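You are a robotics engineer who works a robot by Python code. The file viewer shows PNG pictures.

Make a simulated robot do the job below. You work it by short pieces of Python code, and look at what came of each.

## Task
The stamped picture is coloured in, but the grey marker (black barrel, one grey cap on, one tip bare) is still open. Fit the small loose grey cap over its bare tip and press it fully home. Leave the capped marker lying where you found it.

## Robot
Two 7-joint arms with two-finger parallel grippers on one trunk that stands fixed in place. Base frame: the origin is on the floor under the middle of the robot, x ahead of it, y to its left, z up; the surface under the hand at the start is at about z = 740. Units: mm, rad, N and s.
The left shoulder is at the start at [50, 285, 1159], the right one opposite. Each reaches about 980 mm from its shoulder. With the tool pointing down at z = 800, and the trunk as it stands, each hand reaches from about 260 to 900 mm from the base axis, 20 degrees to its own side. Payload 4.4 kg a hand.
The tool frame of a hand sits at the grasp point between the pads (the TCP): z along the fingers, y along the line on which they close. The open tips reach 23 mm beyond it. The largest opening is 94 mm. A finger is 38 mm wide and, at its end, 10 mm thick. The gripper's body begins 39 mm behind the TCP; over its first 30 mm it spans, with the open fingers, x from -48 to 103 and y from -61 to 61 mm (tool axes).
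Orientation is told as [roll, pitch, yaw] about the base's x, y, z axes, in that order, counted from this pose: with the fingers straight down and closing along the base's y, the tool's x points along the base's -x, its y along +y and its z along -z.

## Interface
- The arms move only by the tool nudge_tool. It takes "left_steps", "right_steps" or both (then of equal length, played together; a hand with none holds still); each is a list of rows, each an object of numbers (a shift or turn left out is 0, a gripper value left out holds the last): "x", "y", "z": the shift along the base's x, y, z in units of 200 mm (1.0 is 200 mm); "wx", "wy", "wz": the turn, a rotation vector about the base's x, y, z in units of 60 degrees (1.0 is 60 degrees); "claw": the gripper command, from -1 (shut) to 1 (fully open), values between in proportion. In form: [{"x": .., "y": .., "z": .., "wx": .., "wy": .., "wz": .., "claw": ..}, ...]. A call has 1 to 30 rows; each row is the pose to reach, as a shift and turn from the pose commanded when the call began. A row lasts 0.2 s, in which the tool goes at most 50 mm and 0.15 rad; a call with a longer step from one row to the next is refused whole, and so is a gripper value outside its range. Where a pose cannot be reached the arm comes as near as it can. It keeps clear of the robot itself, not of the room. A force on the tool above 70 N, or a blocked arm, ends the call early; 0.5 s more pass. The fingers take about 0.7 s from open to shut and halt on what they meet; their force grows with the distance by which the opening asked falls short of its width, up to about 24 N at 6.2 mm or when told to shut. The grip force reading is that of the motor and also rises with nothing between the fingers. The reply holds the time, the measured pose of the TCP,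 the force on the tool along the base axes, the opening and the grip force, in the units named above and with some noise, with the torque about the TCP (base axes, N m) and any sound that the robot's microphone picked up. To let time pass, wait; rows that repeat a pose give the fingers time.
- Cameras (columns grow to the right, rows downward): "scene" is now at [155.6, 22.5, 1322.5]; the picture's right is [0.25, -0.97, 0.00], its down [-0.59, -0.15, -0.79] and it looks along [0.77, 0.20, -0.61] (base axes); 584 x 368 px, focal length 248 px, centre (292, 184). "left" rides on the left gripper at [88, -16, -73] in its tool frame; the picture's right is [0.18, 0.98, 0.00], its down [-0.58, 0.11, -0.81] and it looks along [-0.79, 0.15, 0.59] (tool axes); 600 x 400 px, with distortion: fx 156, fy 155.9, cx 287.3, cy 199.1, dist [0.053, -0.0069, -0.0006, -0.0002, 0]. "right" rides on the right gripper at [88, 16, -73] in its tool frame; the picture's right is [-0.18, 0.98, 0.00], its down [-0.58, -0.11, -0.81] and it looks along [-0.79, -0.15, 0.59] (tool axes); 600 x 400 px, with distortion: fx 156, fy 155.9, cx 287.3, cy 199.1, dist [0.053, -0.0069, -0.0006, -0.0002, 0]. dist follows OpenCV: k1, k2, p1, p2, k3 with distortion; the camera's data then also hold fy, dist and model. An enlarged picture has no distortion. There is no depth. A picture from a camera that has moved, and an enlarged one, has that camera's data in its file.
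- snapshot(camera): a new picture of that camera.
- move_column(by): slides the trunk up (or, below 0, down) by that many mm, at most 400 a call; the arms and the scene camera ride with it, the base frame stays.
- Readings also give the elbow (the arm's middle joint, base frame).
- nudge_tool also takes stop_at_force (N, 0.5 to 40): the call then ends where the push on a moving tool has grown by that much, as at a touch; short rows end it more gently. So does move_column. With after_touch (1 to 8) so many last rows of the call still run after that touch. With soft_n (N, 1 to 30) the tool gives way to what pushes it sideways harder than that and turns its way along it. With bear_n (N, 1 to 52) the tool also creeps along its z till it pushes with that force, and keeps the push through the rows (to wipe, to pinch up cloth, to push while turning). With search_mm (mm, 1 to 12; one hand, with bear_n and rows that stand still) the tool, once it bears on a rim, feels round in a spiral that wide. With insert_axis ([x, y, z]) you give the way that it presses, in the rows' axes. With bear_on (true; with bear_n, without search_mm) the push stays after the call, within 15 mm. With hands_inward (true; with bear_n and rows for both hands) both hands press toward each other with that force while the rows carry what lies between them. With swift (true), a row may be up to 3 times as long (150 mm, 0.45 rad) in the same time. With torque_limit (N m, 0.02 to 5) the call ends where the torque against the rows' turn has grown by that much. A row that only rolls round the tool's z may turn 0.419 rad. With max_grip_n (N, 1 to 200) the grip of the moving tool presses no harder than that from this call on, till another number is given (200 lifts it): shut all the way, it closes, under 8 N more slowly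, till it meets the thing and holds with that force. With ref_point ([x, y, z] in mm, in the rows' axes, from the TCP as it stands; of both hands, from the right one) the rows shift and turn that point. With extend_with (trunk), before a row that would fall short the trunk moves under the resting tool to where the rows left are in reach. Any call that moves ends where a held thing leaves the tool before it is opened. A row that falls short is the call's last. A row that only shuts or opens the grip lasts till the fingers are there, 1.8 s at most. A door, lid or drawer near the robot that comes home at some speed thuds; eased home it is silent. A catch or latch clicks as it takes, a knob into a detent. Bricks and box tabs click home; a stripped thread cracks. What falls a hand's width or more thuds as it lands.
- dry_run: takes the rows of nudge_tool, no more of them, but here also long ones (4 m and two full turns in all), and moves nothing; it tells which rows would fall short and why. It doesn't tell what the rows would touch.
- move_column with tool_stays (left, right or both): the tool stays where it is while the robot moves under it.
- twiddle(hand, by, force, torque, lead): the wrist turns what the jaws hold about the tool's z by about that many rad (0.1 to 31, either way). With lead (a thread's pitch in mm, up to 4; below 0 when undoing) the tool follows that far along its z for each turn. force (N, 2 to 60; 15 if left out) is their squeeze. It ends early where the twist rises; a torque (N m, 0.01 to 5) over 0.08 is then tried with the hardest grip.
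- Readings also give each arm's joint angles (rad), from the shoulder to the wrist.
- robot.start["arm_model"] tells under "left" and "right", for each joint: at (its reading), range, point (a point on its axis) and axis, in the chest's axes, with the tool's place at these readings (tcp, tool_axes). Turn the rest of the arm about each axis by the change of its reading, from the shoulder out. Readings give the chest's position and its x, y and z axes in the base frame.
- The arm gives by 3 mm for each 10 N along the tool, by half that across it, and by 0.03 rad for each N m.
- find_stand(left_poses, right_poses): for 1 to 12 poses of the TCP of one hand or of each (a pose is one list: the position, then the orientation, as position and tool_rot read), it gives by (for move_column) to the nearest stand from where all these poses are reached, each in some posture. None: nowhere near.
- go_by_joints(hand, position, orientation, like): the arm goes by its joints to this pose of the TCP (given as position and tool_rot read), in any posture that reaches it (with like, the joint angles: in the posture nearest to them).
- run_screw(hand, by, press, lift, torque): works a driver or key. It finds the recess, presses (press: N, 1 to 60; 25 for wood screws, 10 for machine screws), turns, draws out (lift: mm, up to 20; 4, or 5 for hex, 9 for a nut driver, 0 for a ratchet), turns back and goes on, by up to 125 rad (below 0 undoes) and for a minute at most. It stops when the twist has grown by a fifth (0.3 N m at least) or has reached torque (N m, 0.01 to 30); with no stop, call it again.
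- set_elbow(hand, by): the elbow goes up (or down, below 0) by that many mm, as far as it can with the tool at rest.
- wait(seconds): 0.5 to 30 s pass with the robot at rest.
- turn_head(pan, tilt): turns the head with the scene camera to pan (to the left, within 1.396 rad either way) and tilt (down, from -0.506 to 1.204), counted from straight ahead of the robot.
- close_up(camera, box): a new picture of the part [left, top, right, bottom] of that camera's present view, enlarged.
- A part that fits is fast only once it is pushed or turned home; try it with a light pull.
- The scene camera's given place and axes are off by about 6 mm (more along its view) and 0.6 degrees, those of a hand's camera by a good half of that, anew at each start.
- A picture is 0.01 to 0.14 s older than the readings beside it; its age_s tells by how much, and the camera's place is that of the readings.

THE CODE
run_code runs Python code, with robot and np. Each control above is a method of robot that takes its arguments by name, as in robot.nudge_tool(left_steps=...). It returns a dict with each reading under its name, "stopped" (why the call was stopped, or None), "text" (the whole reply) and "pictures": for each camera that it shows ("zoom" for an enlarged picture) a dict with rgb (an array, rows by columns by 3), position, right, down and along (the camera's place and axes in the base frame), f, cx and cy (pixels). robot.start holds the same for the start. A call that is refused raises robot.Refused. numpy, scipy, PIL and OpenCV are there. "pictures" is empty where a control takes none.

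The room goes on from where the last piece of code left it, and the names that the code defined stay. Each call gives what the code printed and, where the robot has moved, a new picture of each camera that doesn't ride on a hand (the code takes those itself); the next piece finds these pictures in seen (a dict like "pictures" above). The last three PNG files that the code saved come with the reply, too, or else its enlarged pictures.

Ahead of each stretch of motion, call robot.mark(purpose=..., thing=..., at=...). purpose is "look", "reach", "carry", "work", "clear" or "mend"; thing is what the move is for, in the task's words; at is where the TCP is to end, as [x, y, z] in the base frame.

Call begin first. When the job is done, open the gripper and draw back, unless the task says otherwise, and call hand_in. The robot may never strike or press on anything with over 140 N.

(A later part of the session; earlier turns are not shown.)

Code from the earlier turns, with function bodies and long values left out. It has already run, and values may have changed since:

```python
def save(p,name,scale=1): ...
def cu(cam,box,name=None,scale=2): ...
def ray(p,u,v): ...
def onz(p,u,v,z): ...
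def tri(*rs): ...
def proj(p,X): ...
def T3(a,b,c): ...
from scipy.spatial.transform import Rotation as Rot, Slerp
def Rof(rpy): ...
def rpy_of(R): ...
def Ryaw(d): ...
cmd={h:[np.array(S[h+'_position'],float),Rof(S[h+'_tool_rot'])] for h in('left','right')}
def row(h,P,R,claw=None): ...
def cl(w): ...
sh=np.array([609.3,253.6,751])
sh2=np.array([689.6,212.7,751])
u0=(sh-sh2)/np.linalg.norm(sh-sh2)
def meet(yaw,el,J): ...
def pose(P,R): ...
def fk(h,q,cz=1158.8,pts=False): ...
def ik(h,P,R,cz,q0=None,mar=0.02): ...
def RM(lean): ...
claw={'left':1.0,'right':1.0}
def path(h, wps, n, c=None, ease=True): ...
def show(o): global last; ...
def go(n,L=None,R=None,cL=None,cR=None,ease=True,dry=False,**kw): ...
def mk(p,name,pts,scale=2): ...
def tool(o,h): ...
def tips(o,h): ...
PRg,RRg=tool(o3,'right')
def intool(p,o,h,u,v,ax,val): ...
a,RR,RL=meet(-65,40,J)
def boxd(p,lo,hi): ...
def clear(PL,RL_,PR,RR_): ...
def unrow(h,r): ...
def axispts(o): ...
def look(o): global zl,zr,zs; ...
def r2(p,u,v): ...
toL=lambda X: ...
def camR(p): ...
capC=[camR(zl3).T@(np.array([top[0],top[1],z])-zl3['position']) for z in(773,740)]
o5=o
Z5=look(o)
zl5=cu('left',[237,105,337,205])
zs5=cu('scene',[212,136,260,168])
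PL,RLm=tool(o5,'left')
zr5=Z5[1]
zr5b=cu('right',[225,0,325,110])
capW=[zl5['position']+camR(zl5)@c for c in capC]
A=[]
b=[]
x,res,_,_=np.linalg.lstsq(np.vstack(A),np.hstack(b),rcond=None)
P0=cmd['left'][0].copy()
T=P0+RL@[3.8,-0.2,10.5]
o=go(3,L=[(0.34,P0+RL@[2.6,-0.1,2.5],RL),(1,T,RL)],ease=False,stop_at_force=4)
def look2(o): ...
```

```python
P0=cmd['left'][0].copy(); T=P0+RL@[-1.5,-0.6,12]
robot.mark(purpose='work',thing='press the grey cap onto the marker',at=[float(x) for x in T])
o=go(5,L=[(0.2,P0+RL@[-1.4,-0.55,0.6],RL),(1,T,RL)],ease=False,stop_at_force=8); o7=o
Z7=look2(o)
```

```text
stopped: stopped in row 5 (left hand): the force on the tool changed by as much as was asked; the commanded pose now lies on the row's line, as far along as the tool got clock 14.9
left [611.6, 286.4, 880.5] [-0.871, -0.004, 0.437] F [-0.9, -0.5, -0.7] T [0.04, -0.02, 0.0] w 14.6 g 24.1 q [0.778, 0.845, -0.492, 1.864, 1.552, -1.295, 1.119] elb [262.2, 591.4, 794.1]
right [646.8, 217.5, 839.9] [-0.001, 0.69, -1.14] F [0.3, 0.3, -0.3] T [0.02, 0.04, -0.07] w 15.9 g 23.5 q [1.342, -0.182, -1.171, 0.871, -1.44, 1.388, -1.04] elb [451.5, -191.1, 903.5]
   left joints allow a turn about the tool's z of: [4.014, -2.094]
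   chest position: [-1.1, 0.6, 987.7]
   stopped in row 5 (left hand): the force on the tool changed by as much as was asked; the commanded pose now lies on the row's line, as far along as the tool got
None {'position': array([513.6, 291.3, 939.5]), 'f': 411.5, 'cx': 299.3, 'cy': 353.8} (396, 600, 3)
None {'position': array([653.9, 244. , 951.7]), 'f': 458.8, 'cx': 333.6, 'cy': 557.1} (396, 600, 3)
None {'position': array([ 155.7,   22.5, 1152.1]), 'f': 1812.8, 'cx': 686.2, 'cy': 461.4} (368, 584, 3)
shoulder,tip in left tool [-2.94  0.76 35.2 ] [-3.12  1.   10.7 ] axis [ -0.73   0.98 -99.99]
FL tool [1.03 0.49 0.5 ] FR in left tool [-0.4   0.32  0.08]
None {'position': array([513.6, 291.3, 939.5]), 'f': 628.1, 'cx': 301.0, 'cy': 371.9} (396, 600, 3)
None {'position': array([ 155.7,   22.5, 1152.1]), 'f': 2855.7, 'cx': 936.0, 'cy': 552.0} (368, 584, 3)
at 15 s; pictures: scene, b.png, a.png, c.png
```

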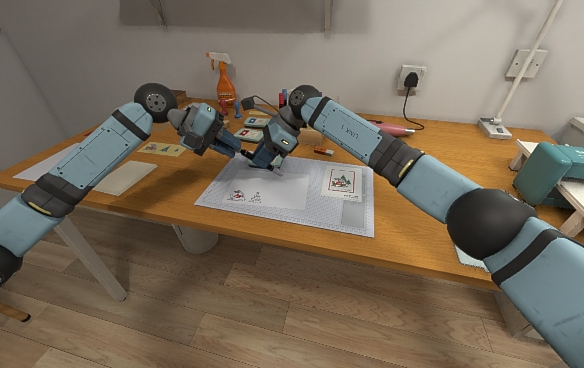

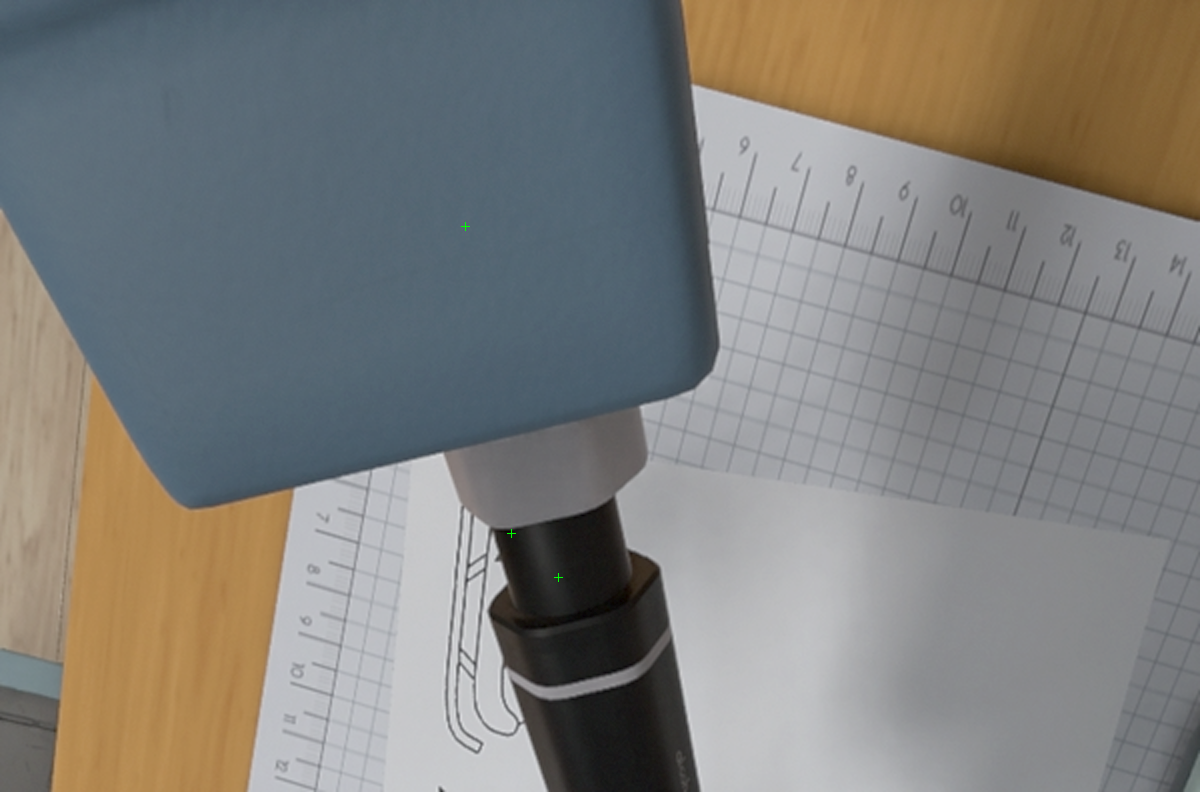

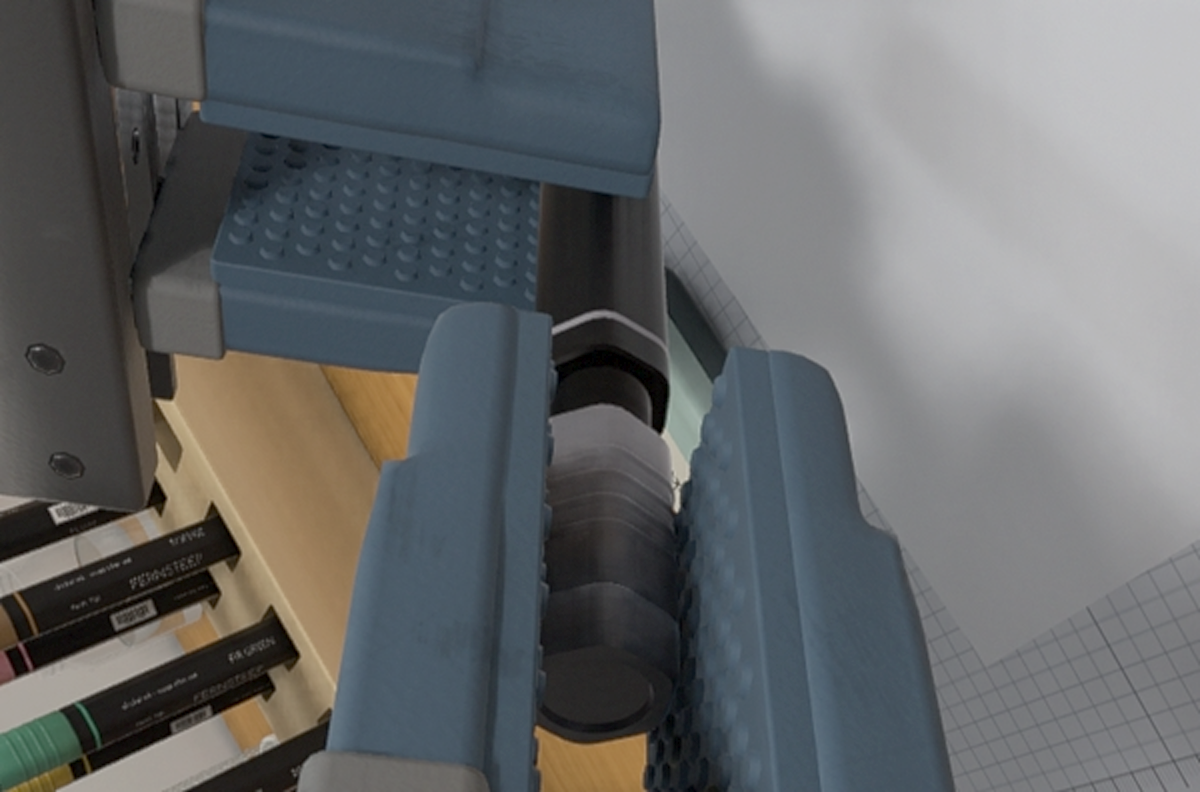

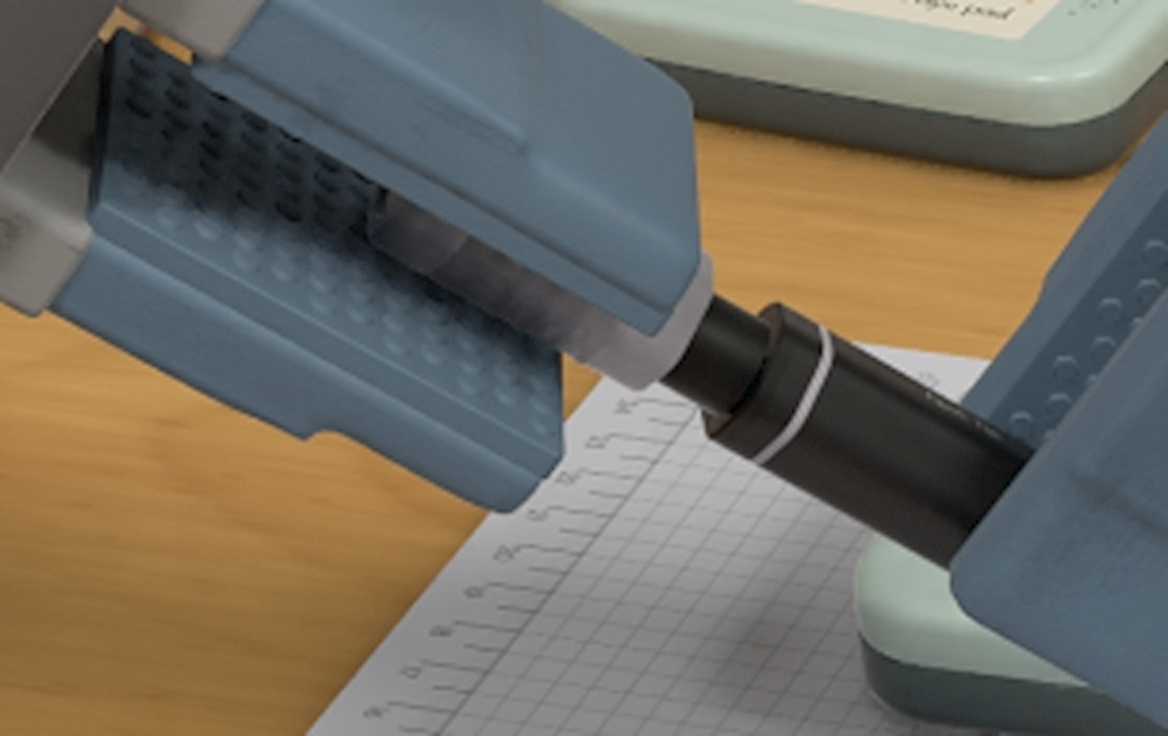

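```python
robot.mark(purpose='work',thing='press the grey cap fully home',at=[float(x) for x in cmd['left'][0]+RL@[0,0,11]])
o=robot.nudge_tool(left_steps=[{'x':0}]*6,bear_n=24); show(o); o8=o
cmd['left']=list(tool(o,'left'))
Z8=look2(o)
```

```text
stopped: None clock 16.6
left [617.4, 274.2, 870.3] [-0.875, -0.005, 0.438] F [-9.2, 11.1, 8.9] T [-0.03, 0.07, -0.09] w 14.6 g 23.9 q [0.777, 0.819, -0.511, 1.852, 1.524, -1.279, 1.119] elb [271.3, 582.7, 789.9]
right [651.1, 211.3, 835.6] [-0.005, 0.681, -1.148] F [9.3, -11.5, -9.8] T [-0.15, -0.03, -0.07] w 15.9 g 24.3 q [1.34, -0.173, -1.175, 0.869, -1.445, 1.391, -1.042] elb [453.0, -193.8, 902.4]
   left joints allow a turn about the tool's z of: [4.014, -1.92]
   chest position: [-1.2, 0.6, 987.8]
   heard: snap
None {'position': array([519.6, 277. , 928.8]), 'f': 411.5, 'cx': 299.3, 'cy': 353.8} (396, 600, 3)
None {'position': array([658.1, 239.1, 947.4]), 'f': 458.8, 'cx': 333.6, 'cy': 557.1} (396, 600, 3)
None {'position': array([ 155.6,   22.6, 1152.1]), 'f': 1812.8, 'cx': 664.3, 'cy': 454.1} (368, 584, 3)
shoulder,tip in left tool [-4.43  0.72 26.94] [-4.8   1.08  2.44] axis [ -1.5    1.48 -99.98]
FL tool [  3.58   2.1  -16.43] FR in left tool [-3.5  -1.67 17.31]
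None {'position': array([519.6, 277. , 928.8]), 'f': 628.1, 'cx': 301.0, 'cy': 371.9} (396, 600, 3)
None {'position': array([ 155.6,   22.6, 1152.1]), 'f': 2855.7, 'cx': 936.0, 'cy': 552.0} (368, 584, 3)
at 17 s; pictures: scene, b.png, a.png, c.png
```

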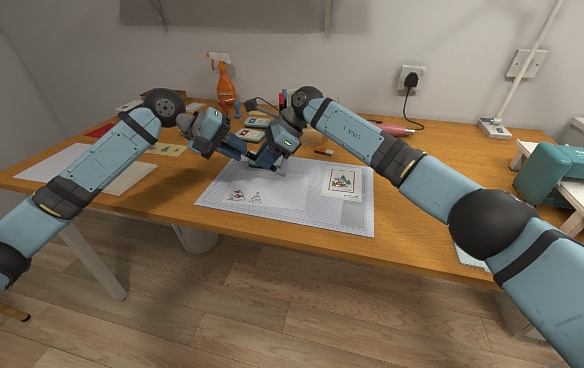

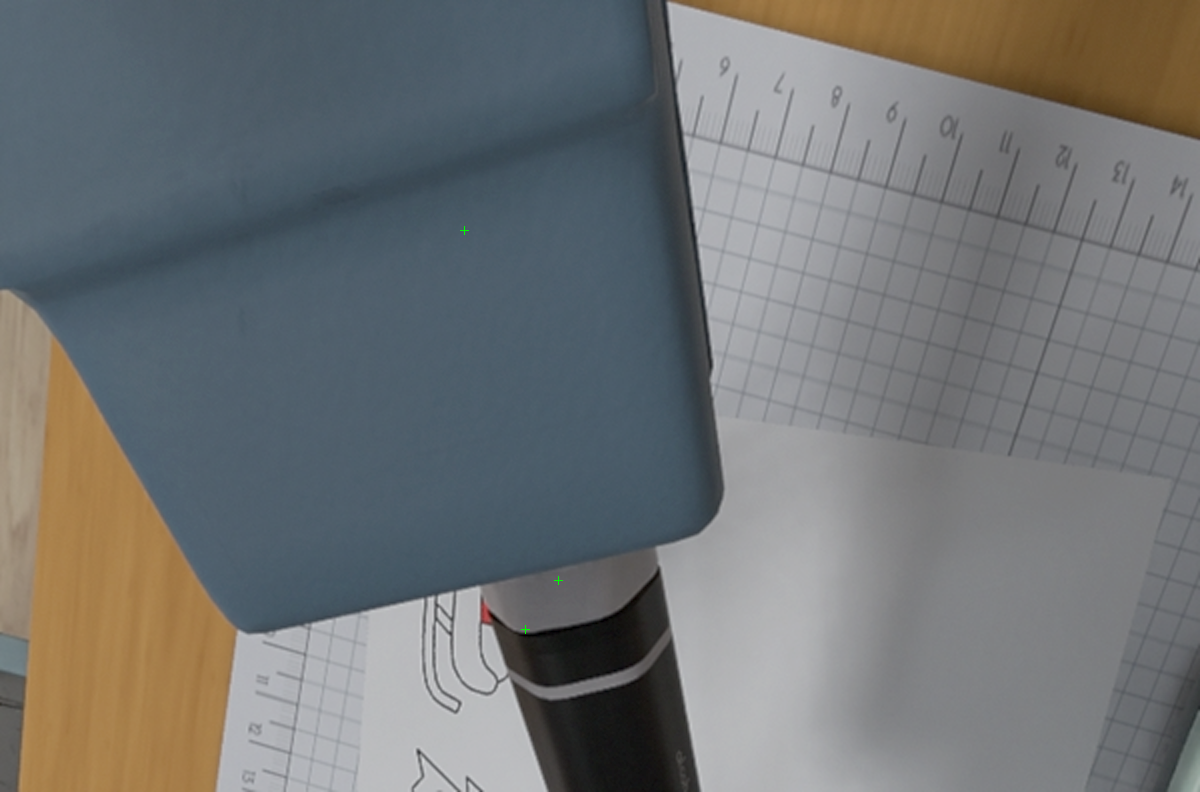

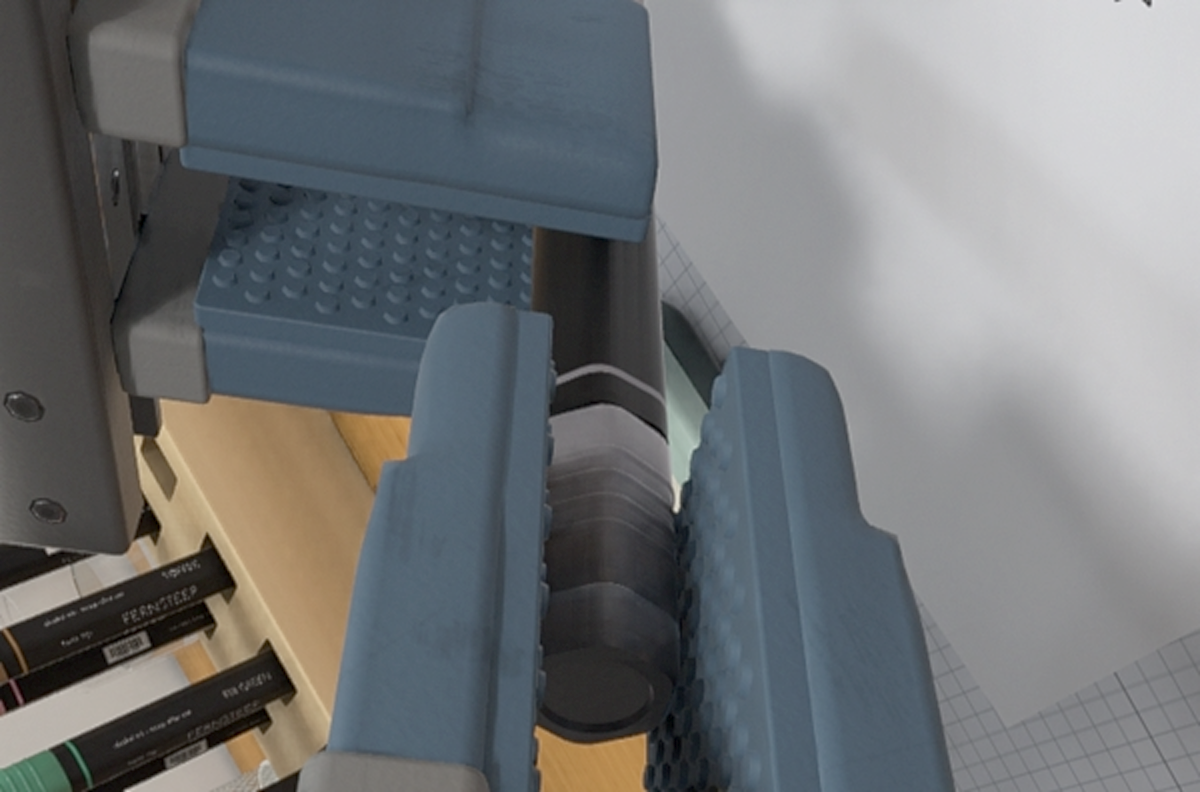

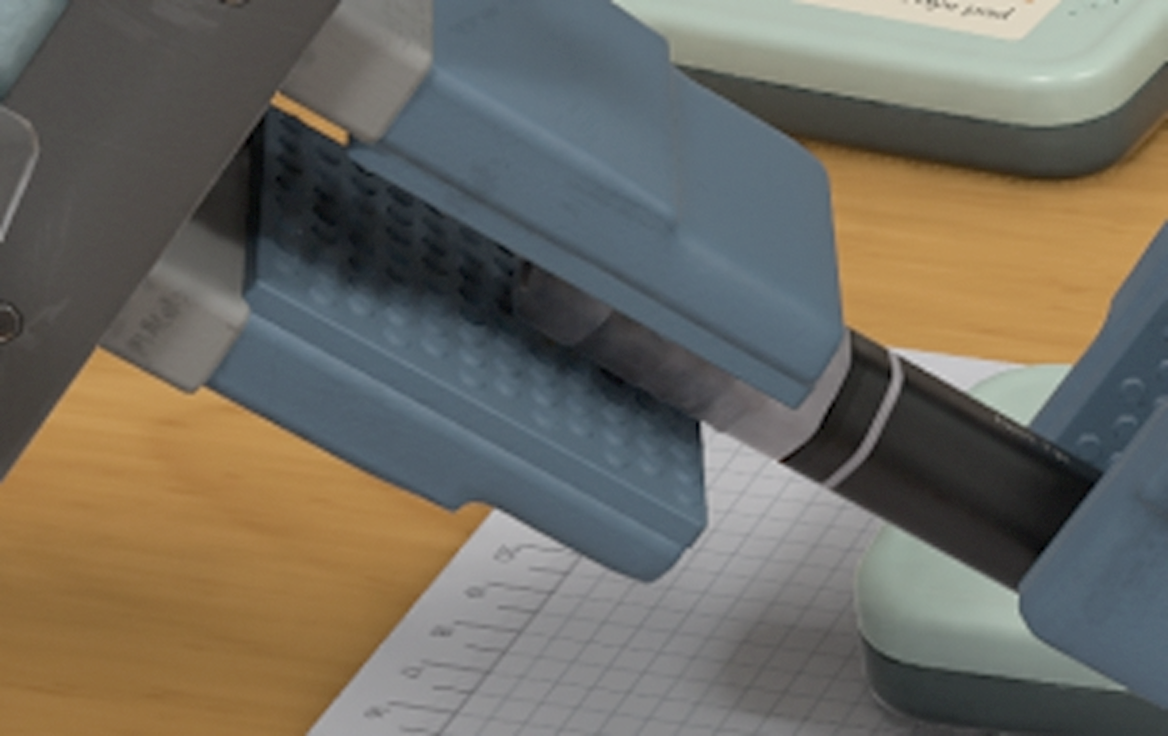

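```python
Rl=cmd['left'][1]; T=cmd['left'][0]-Rl[:,2]*18
robot.mark(purpose='work',thing='check the grey cap with a light pull',at=[float(x) for x in cmd['left'][0]-Rl[:,2]*11])
o=go(4,L=[(1,T,Rl)]); o9=o
Z9=look2(o)
```

```text
stopped: None clock 17.8
left [613.7, 280.8, 876.0] [-0.872, 0.0, 0.432] F [-0.5, -2.6, -2.1] T [-0.04, 0.11, -0.1] w 14.6 g 24.0 q [0.777, 0.831, -0.501, 1.861, 1.541, -1.292, 1.119] elb [266.7, 589.8, 794.9]
right [646.5, 218.0, 840.3] [0.0, 0.694, -1.139] F [1.6, 1.6, 2.3] T [0.09, 0.07, -0.08] w 15.9 g 24.1 q [1.342, -0.18, -1.169, 0.871, -1.438, 1.386, -1.04] elb [449.8, -191.5, 902.3]
   left joints allow a turn about the tool's z of: [4.014, -1.92]
   chest position: [-1.2, 0.6, 987.8]
None {'position': array([514.8, 284.7, 934.5]), 'f': 411.5, 'cx': 299.3, 'cy': 353.8} (396, 600, 3)
None {'position': array([653.9, 243. , 952. ]), 'f': 458.8, 'cx': 333.6, 'cy': 557.1} (396, 600, 3)
None {'position': array([ 155.6,   22.5, 1152.1]), 'f': 1812.8, 'cx': 686.2, 'cy': 468.7} (368, 584, 3)
shoulder,tip in left tool [-3.5   1.05 26.94] [-3.51  1.17  2.44] axis [  -0.02    0.48 -100.  ]
FL tool [1.54 0.22 3.  ] FR in left tool [-2.12 -1.26 -2.08]
None {'position': array([514.8, 284.7, 934.5]), 'f': 628.1, 'cx': 301.0, 'cy': 371.9} (396, 600, 3)
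None {'position': array([ 155.6,   22.5, 1152.1]), 'f': 2855.7, 'cx': 936.0, 'cy': 552.0} (368, 584, 3)
at 18 s; pictures: scene, b.png, a.png, c.png
```

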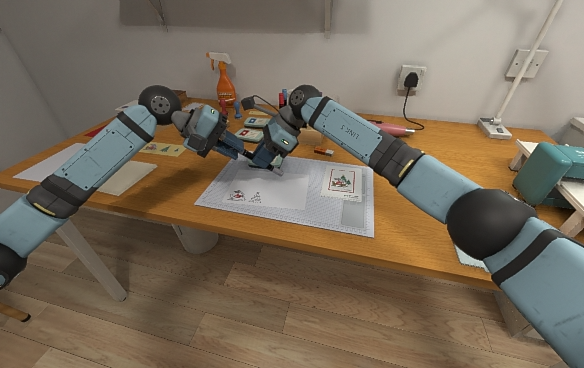

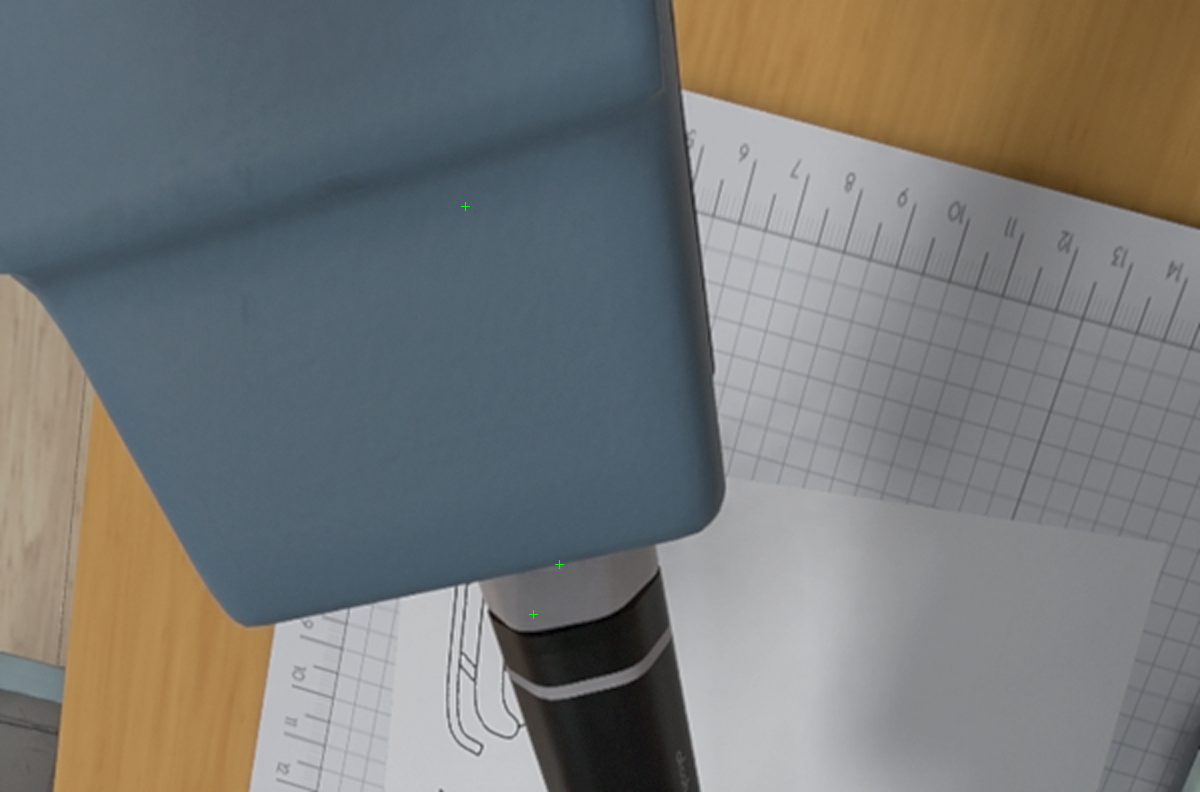

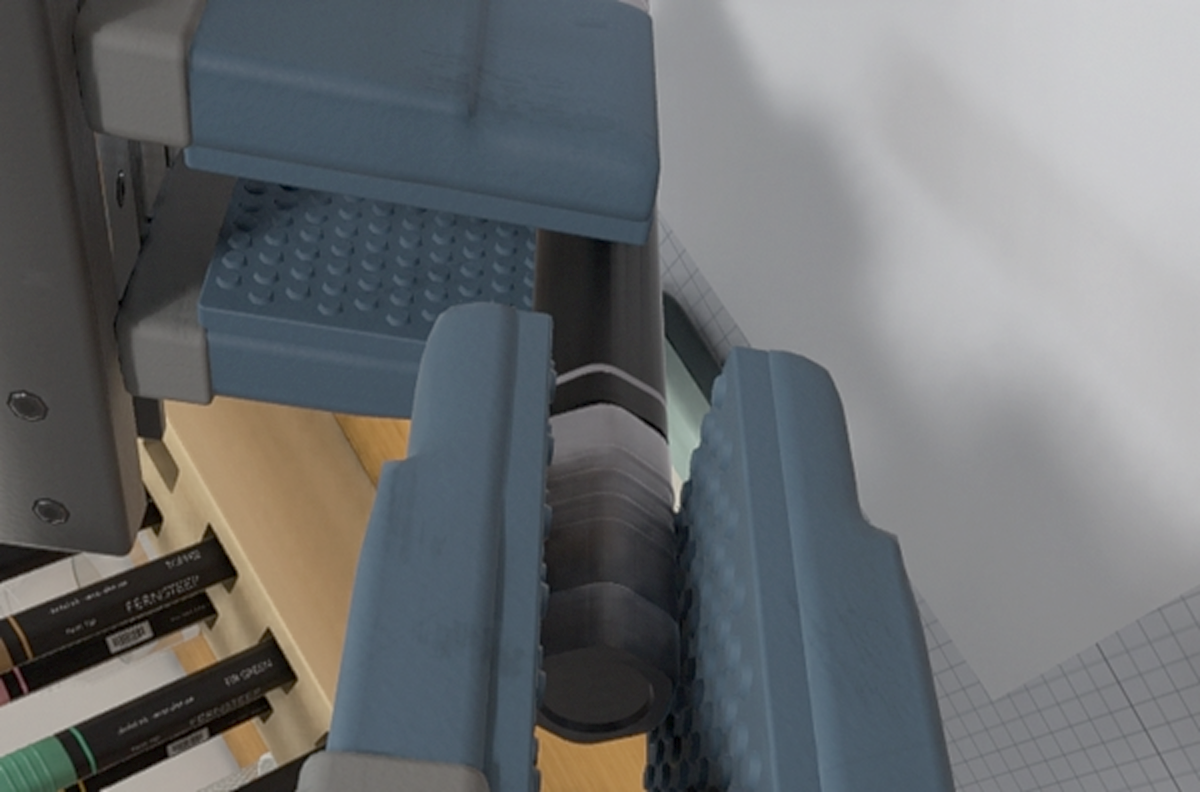

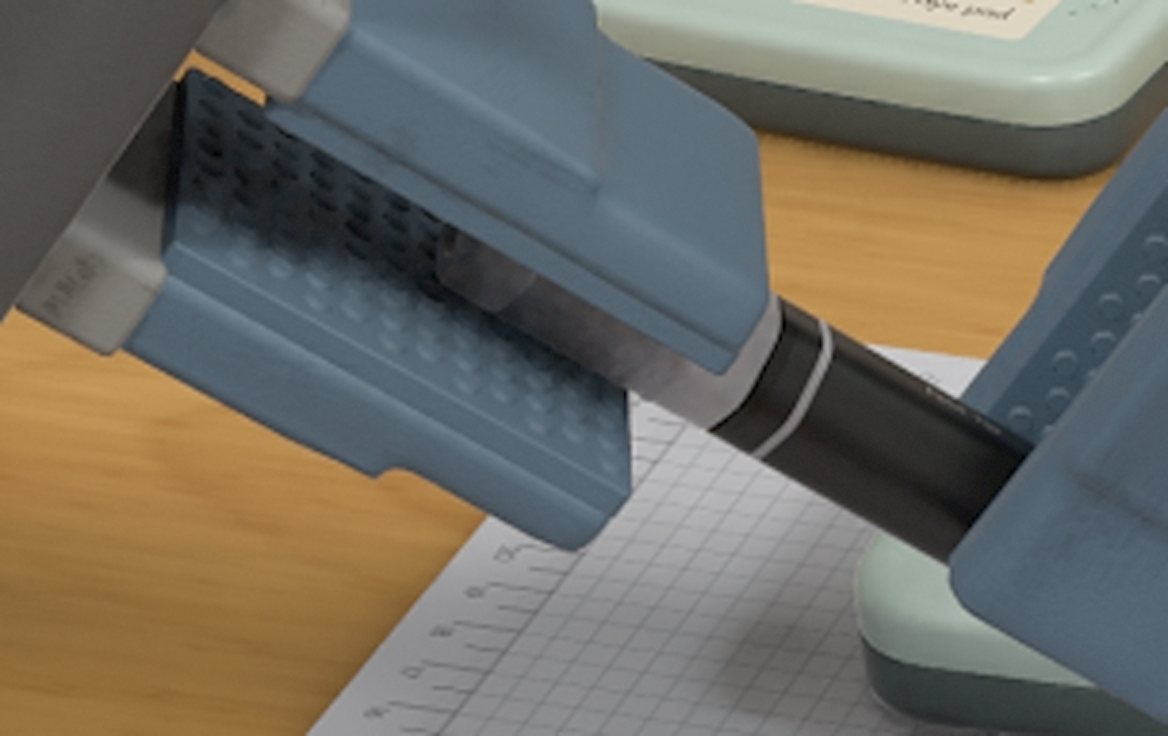

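```python
Rl=cmd['left'][1]; cmd['left'][0]=tool(o9,'left')[0]
TL=cmd['left'][0]-Rl[:,2]*125
robot.mark(purpose='clear',thing='grey cap',at=[float(x) for x in TL])
o=robot.nudge_tool(left_steps=[{'claw':cl(40)}]); claw['left']=cl(40); show(o)
zz=cu('scene',[212,136,260,168]); mk(zz,'c.png',[])
PD=PRg+3*u0
if o['left_gripper_width']>32 and o['right_gripper_width']>14:
    Lw=[(0.3,cmd['left'][0]-Rl[:,2]*50,Rl),(1,TL,Rl)]
    Rw=[(0.22,cmd['right'][0]-3*a,cmd['right'][1]),(0.86,PD+[0,0,30],RRg),(1,PD+[0,0,9],RRg)]
    print([tuple(map(float,clear(*unrow('left',rl),*unrow('right',rr)))) for rl,rr in zip(path('left',Lw,14),path('right',Rw,14))])
    robot.mark(purpose='carry',thing='capped grey marker back to where it lay',at=[float(x) for x in PD])
    o=go(14,L=Lw,R=Rw); o10=o
    if o:
        z_=cu('right',[160,0,430,200]); mk(z_,'a.png',[])
        z_=cu('scene',[230,165,290,205]); mk(z_,'b.png',[])
```

```text
stopped: None clock 18.3
left [614.2, 282.5, 876.5] [-0.871, 0.001, 0.442] F [0.0, -0.8, -0.6] T [-0.02, 0.0, 0.04] w 39.6 g 0.0 q [0.778, 0.833, -0.499, 1.861, 1.538, -1.29, 1.126] elb [266.7, 589.8, 794.9]
right [648.1, 216.2, 838.9] [-0.002, 0.688, -1.138] F [-0.2, -0.8, -0.4] T [0.0, -0.01, -0.03] w 15.9 g 23.5 q [1.342, -0.18, -1.171, 0.873, -1.44, 1.389, -1.042] elb [450.4, -192.2, 905.2]
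   left joints allow a turn about the tool's z of: [4.014, -1.92]
   chest position: [-1.2, 0.6, 987.8]
None {'position': array([ 155.6,   22.5, 1152.1]), 'f': 2855.7, 'cx': 936.0, 'cy': 552.0} (368, 584, 3)
[(30.3, 0.0, 778.9), (37.8, 0.0, 778.5), (47.6, 0.7, 777.8), (47.2, 14.3, 777.4), (37.8, 29.5, 779.5), (27.3, 46.0, 781.2), (18.9, 64.6, 782.3), (18.3, 85.4, 782.8), (27.7, 107.3, 782.8), (41.3, 129.0, 782.3), (55.9, 149.2, 781.5), (67.2, 162.7, 775.1), (76.5, 173.8, 766.6), (83.0, 181.7, 760.3)]
stopped: None clock 21.6
left [573.8, 369.0, 956.5] [-0.871, -0.002, 0.443] F [-0.5, 0.1, 0.4] T [-0.02, 0.03, -0.01] w 39.6 g 0.1 q [0.787, 1.011, -0.337, 1.887, 1.754, -1.403, 1.091] elb [226.3, 637.0, 840.5]
right [652.6, 228.6, 778.4] [0.107, -0.011, -0.477] F [-0.5, 0.0, -0.2] T [0.04, 0.0, 0.03] w 15.9 g 23.5 q [1.457, -0.328, -1.504, 0.757, -1.728, 1.456, -1.583] elb [441.3, -131.0, 945.3]
   left joints allow a turn about the tool's z of: [4.014, -1.92]
   right joints allow a turn about the tool's z of: [4.538, -1.396]
   chest position: [-1.2, 0.6, 987.8]
None {'position': array([578.8, 274.6, 850.3]), 'f': 328.2, 'cx': 285.1, 'cy': 393.7} (396, 600, 3)
None {'position': array([ 155.6,   22.5, 1152.1]), 'f': 2284.6, 'cx': 586.4, 'cy': 174.8} (368, 584, 3)
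at 22 s; pictures: scene, c.png, a.png, b.png
```

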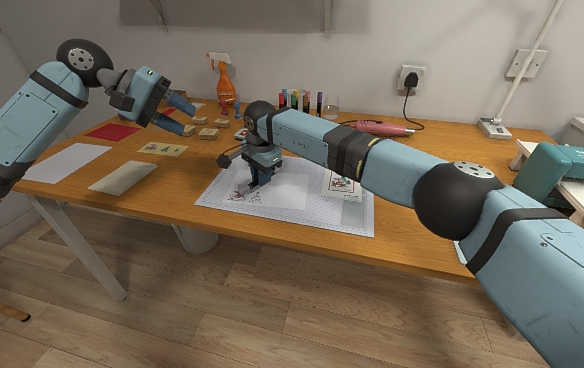

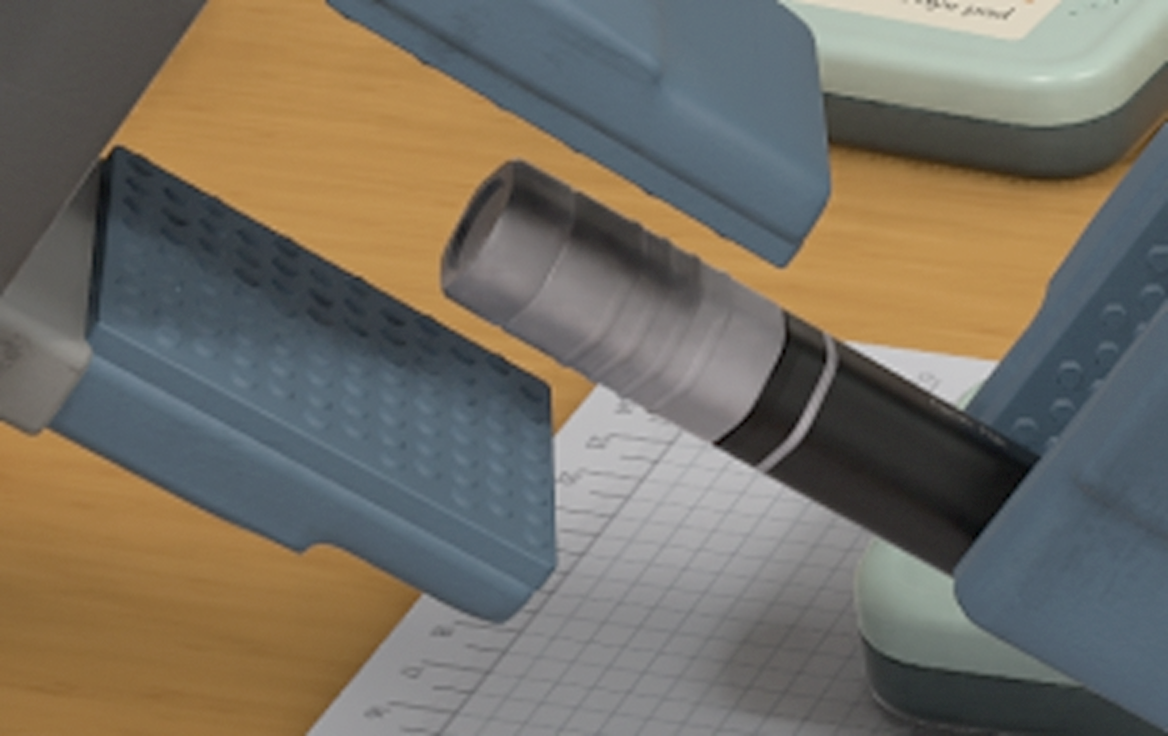

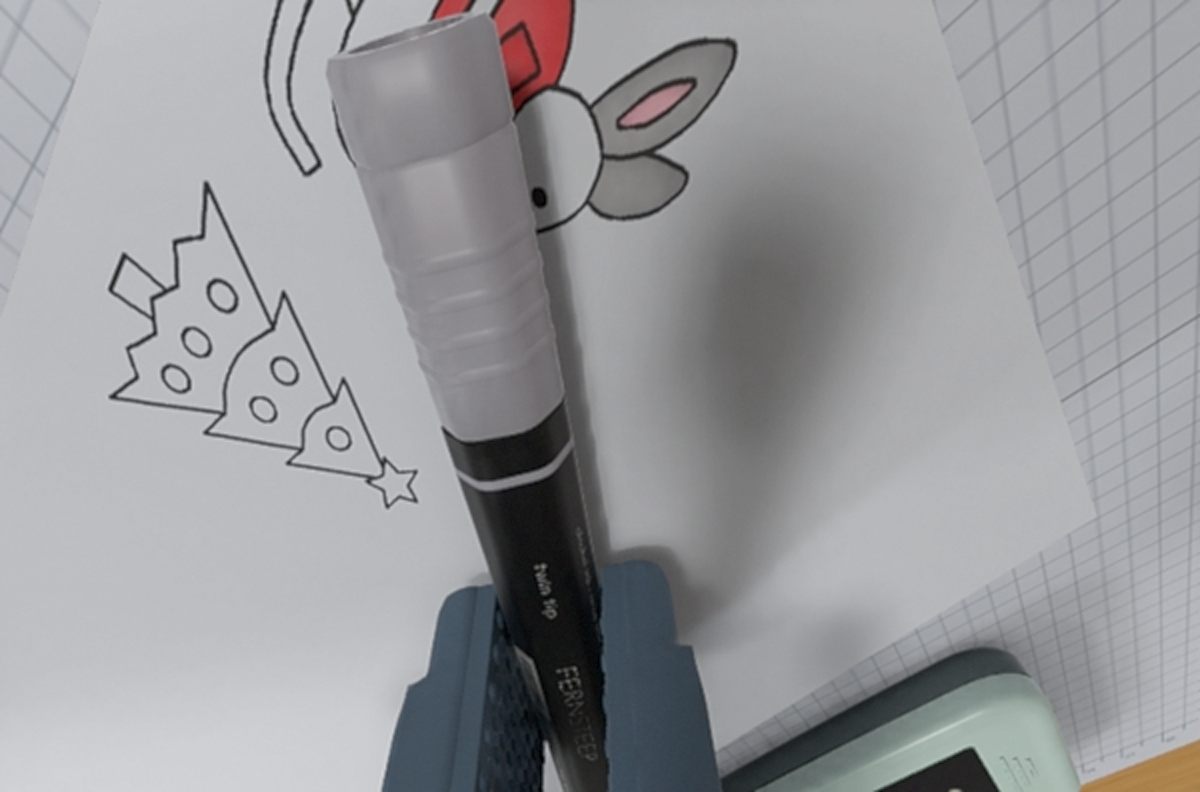

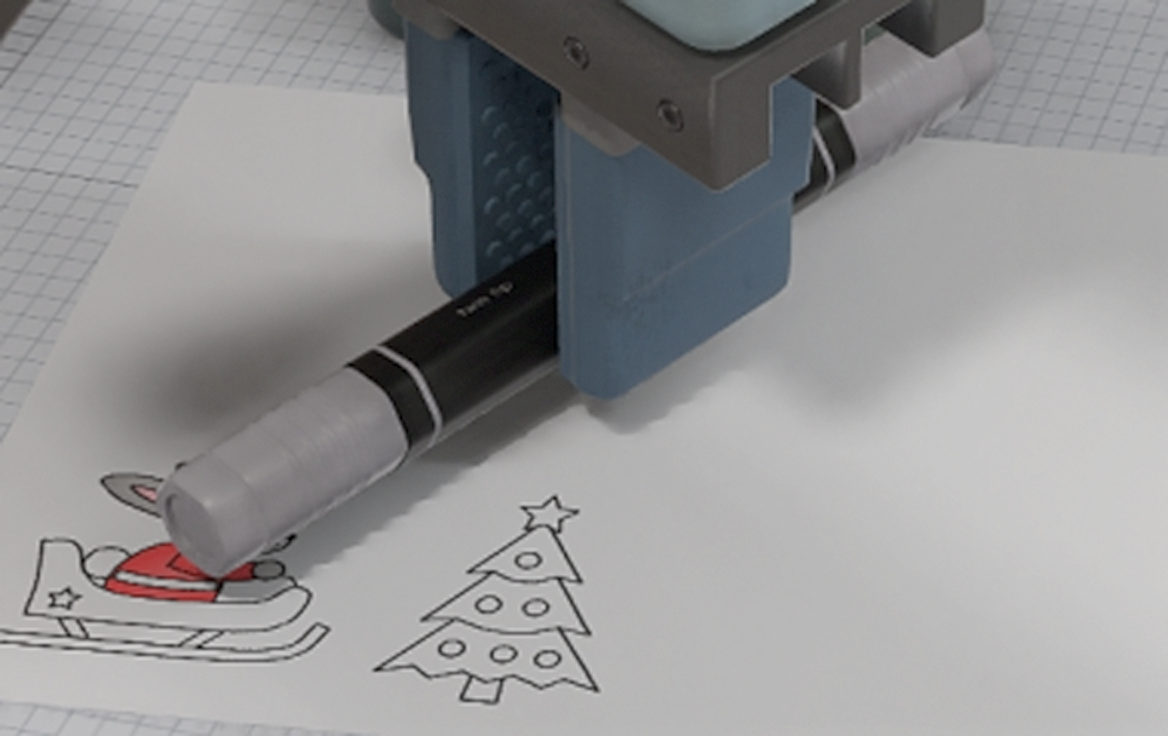

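```python
robot.mark(purpose='carry',thing='capped grey marker back to where it lay',at=[float(x) for x in PD])
Rc=Rot.from_rotvec(0.7*Rot.from_matrix(RRg@tool(o10,'right')[1].T).as_rotvec()).as_matrix()@RRg
o=go(3,R=[(1,PD+[0,0,0.7],Rc)],ease=False,stop_at_force=4)
if o and o['right_position'][2]<772.5:
    P0=cmd['right'][0].copy(); R_=cmd['right'][1]; TR=np.array([615,90,900.])
    robot.mark(purpose='clear',thing='capped grey marker',at=[float(x) for x in TR])
    o=robot.nudge_tool(right_steps=[{'claw':cl(27)}]); claw['right']=cl(27); show(o)
    if o['right_gripper_width']>23:
        rows=path('right',[(0.3,P0-R_[:,2]*40,R_),(1,TR,R_)],9)
        for i,r_ in enumerate(rows): r_['claw']=float(cl(27+67*np.clip((i-1)/6,0,1)))
        lrows=[{'claw':float(cl(40+54*np.clip((i-1)/6,0,1)))} for i in range(9)]
        print(robot.dry_run(right_steps=rows)['text'])
        o=robot.nudge_tool(right_steps=rows,left_steps=lrows); show(o)
        zf=cu('scene',[230,165,290,205]); mk(zf,'a.png',[sh,sh2])
        cu('scene',[130,100,400,270],'b.png')
        zf2=cu('right',[340,0,560,190]); mk(zf2,'c.png',[sh,sh2])
```

```text
stopped: None clock 22.6
left [573.7, 368.9, 956.6] [-0.871, -0.002, 0.443] F [-0.4, 0.1, -0.9] T [0.03, 0.01, 0.03] w 39.6 g 0.2 q [0.785, 1.011, -0.337, 1.887, 1.752, -1.403, 1.093] elb [226.3, 637.0, 840.5]
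right [652.3, 227.4, 769.7] [0.109, 0.0, -0.465] F [0.8, 0.5, 1.8] T [0.02, 0.02, -0.02] w 15.9 g 23.8 q [1.445, -0.33, -1.506, 0.749, -1.726, 1.447, -1.599] elb [437.2, -128.5, 939.7]
   right joints allow a turn about the tool's z of: [4.538, -1.396]
   chest position: [-1.4, 0.5, 987.8]
stopped: None clock 23.6
left [573.7, 368.9, 956.5] [-0.871, -0.002, 0.443] F [-0.9, 0.0, 0.7] T [-0.01, 0.0, 0.01] w 39.6 g 0.0 q [0.785, 1.011, -0.337, 1.887, 1.752, -1.403, 1.093] elb [226.3, 637.0, 840.5]
right [651.9, 227.4, 769.8] [0.108, -0.002, -0.467] F [0.1, -1.2, 1.9] T [-0.04, 0.03, 0.04] w 27.3 g 0.0 q [1.445, -0.33, -1.508, 0.749, -1.726, 1.449, -1.599] elb [437.2, -128.5, 939.7]
   right joints allow a turn about the tool's z of: [4.538, -1.396]
   chest position: [-1.4, 0.5, 987.7]
every row is in reach
stopped: None clock 25.9
left [573.9, 369.4, 956.2] [-0.873, 0.0, 0.442] F [0.2, -0.4, 0.1] T [0.01, -0.03, -0.02] w 93.7 g 0.1 q [0.782, 1.012, -0.335, 1.887, 1.754, -1.401, 1.089] elb [223.1, 641.3, 839.4]
right [615.8, 85.5, 899.7] [0.112, -0.006, -0.467] F [0.0, 0.6, 0.5] T [-0.03, 0.01, 0.0] w 93.9 g 0.1 q [1.564, 0.079, -1.386, 1.351, -1.642, 1.639, -1.41] elb [470.7, -298.5, 991.5]
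   left joints allow a turn about the tool's z of: [4.014, -1.92]
   right joints allow a turn about the tool's z of: [4.538, -1.571]
   chest position: [0.5, 0.3, 988.6]
None {'position': array([ 155.7,   22.7, 1153.2]), 'f': 2284.6, 'cx': 586.4, 'cy': 174.8} (368, 584, 3)
b.png {'position': array([ 155.7,   22.7, 1153.2]), 'f': 537.1, 'cx': 350.4, 'cy': 181.8} (368, 584, 3)
None {'position': array([540.8, 134.9, 973.6]), 'f': 345.8, 'cx': -32.2, 'cy': 413.7} (396, 600, 3)
at 26 s; pictures: scene, a.png, b.png, c.png
```

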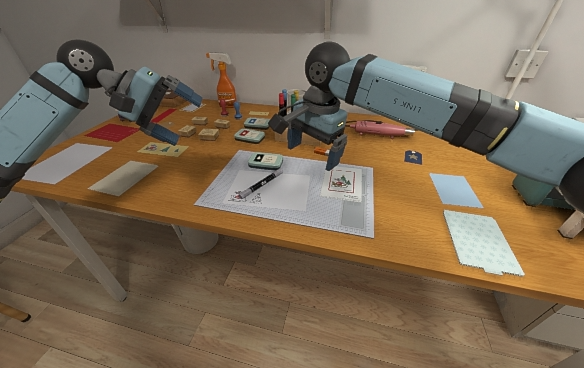

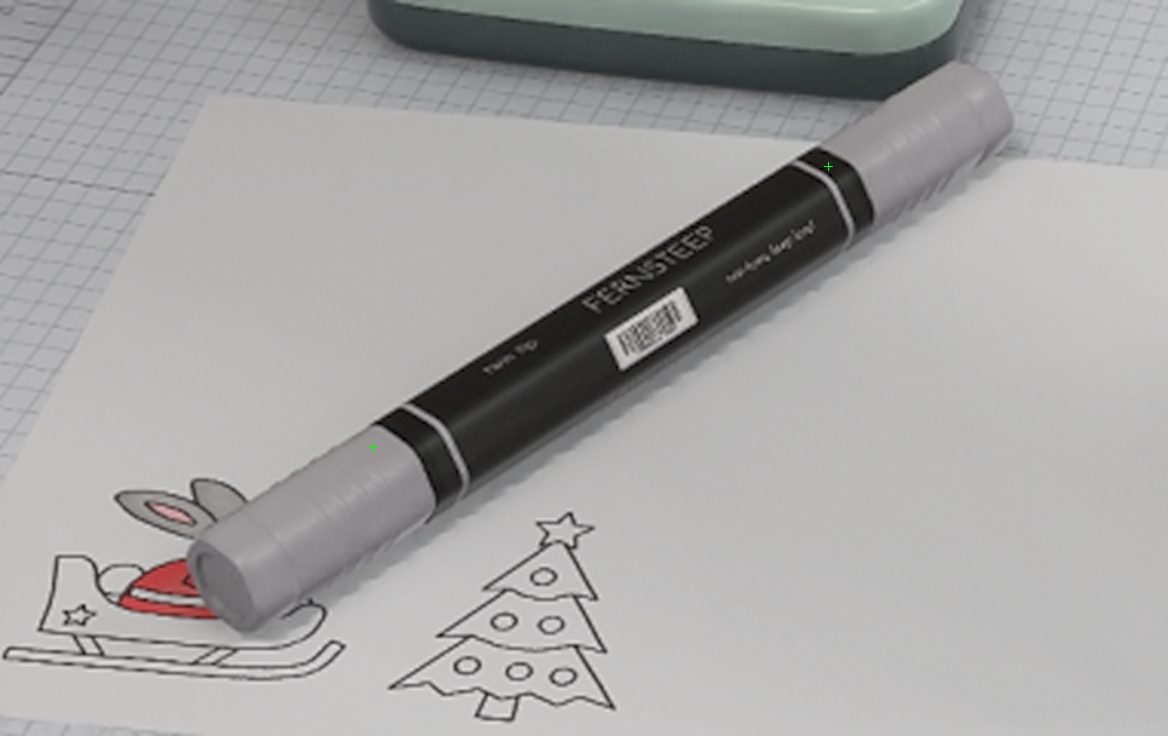

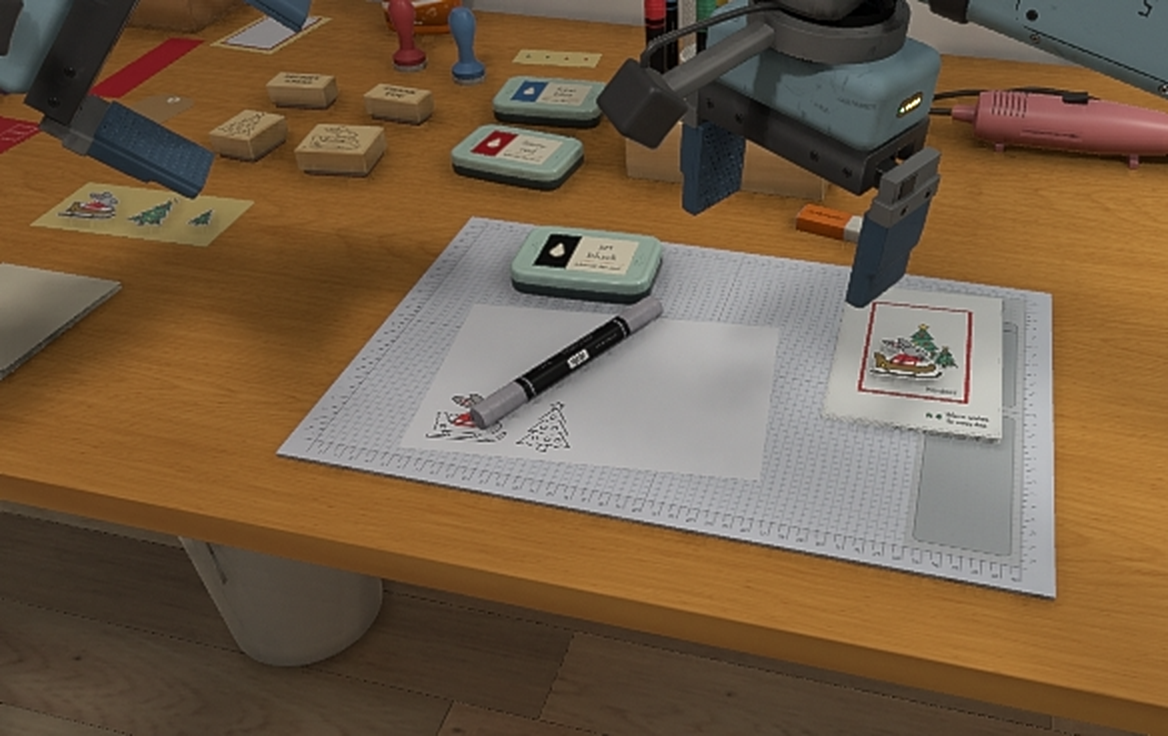

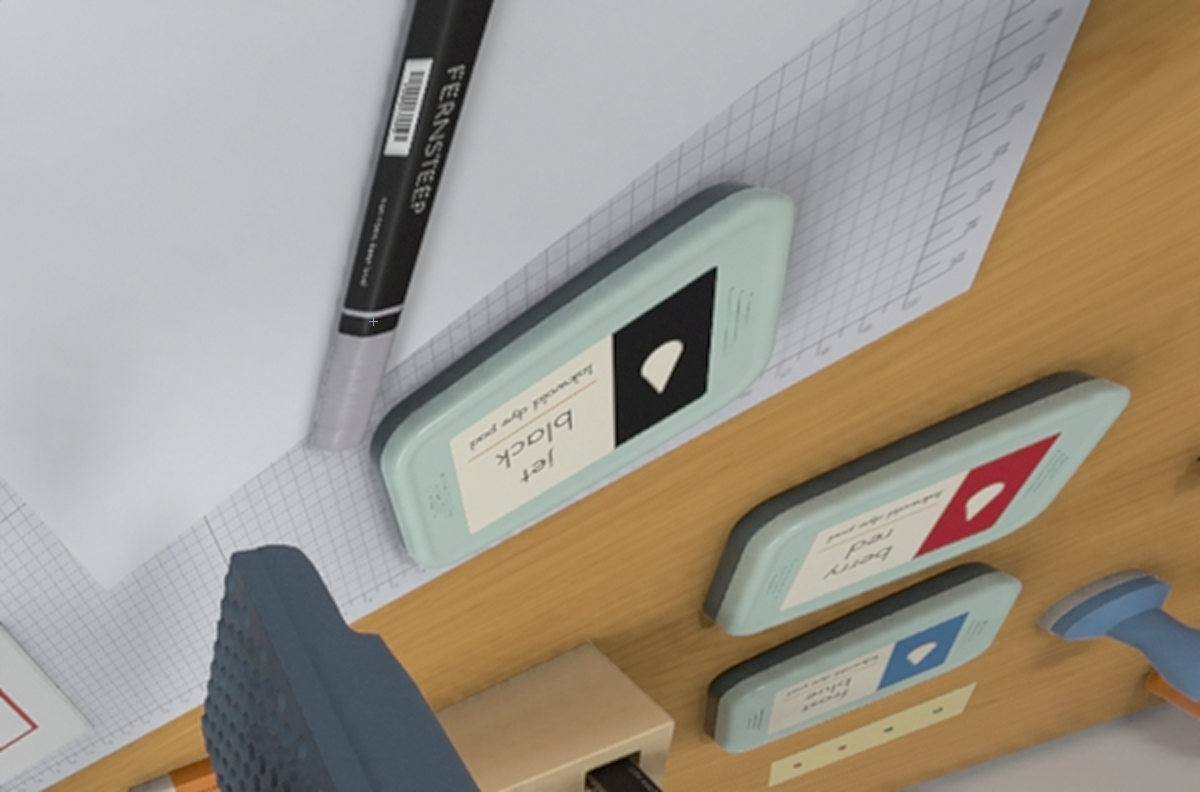

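Request:
hand_in()

```text
Handed in.
```

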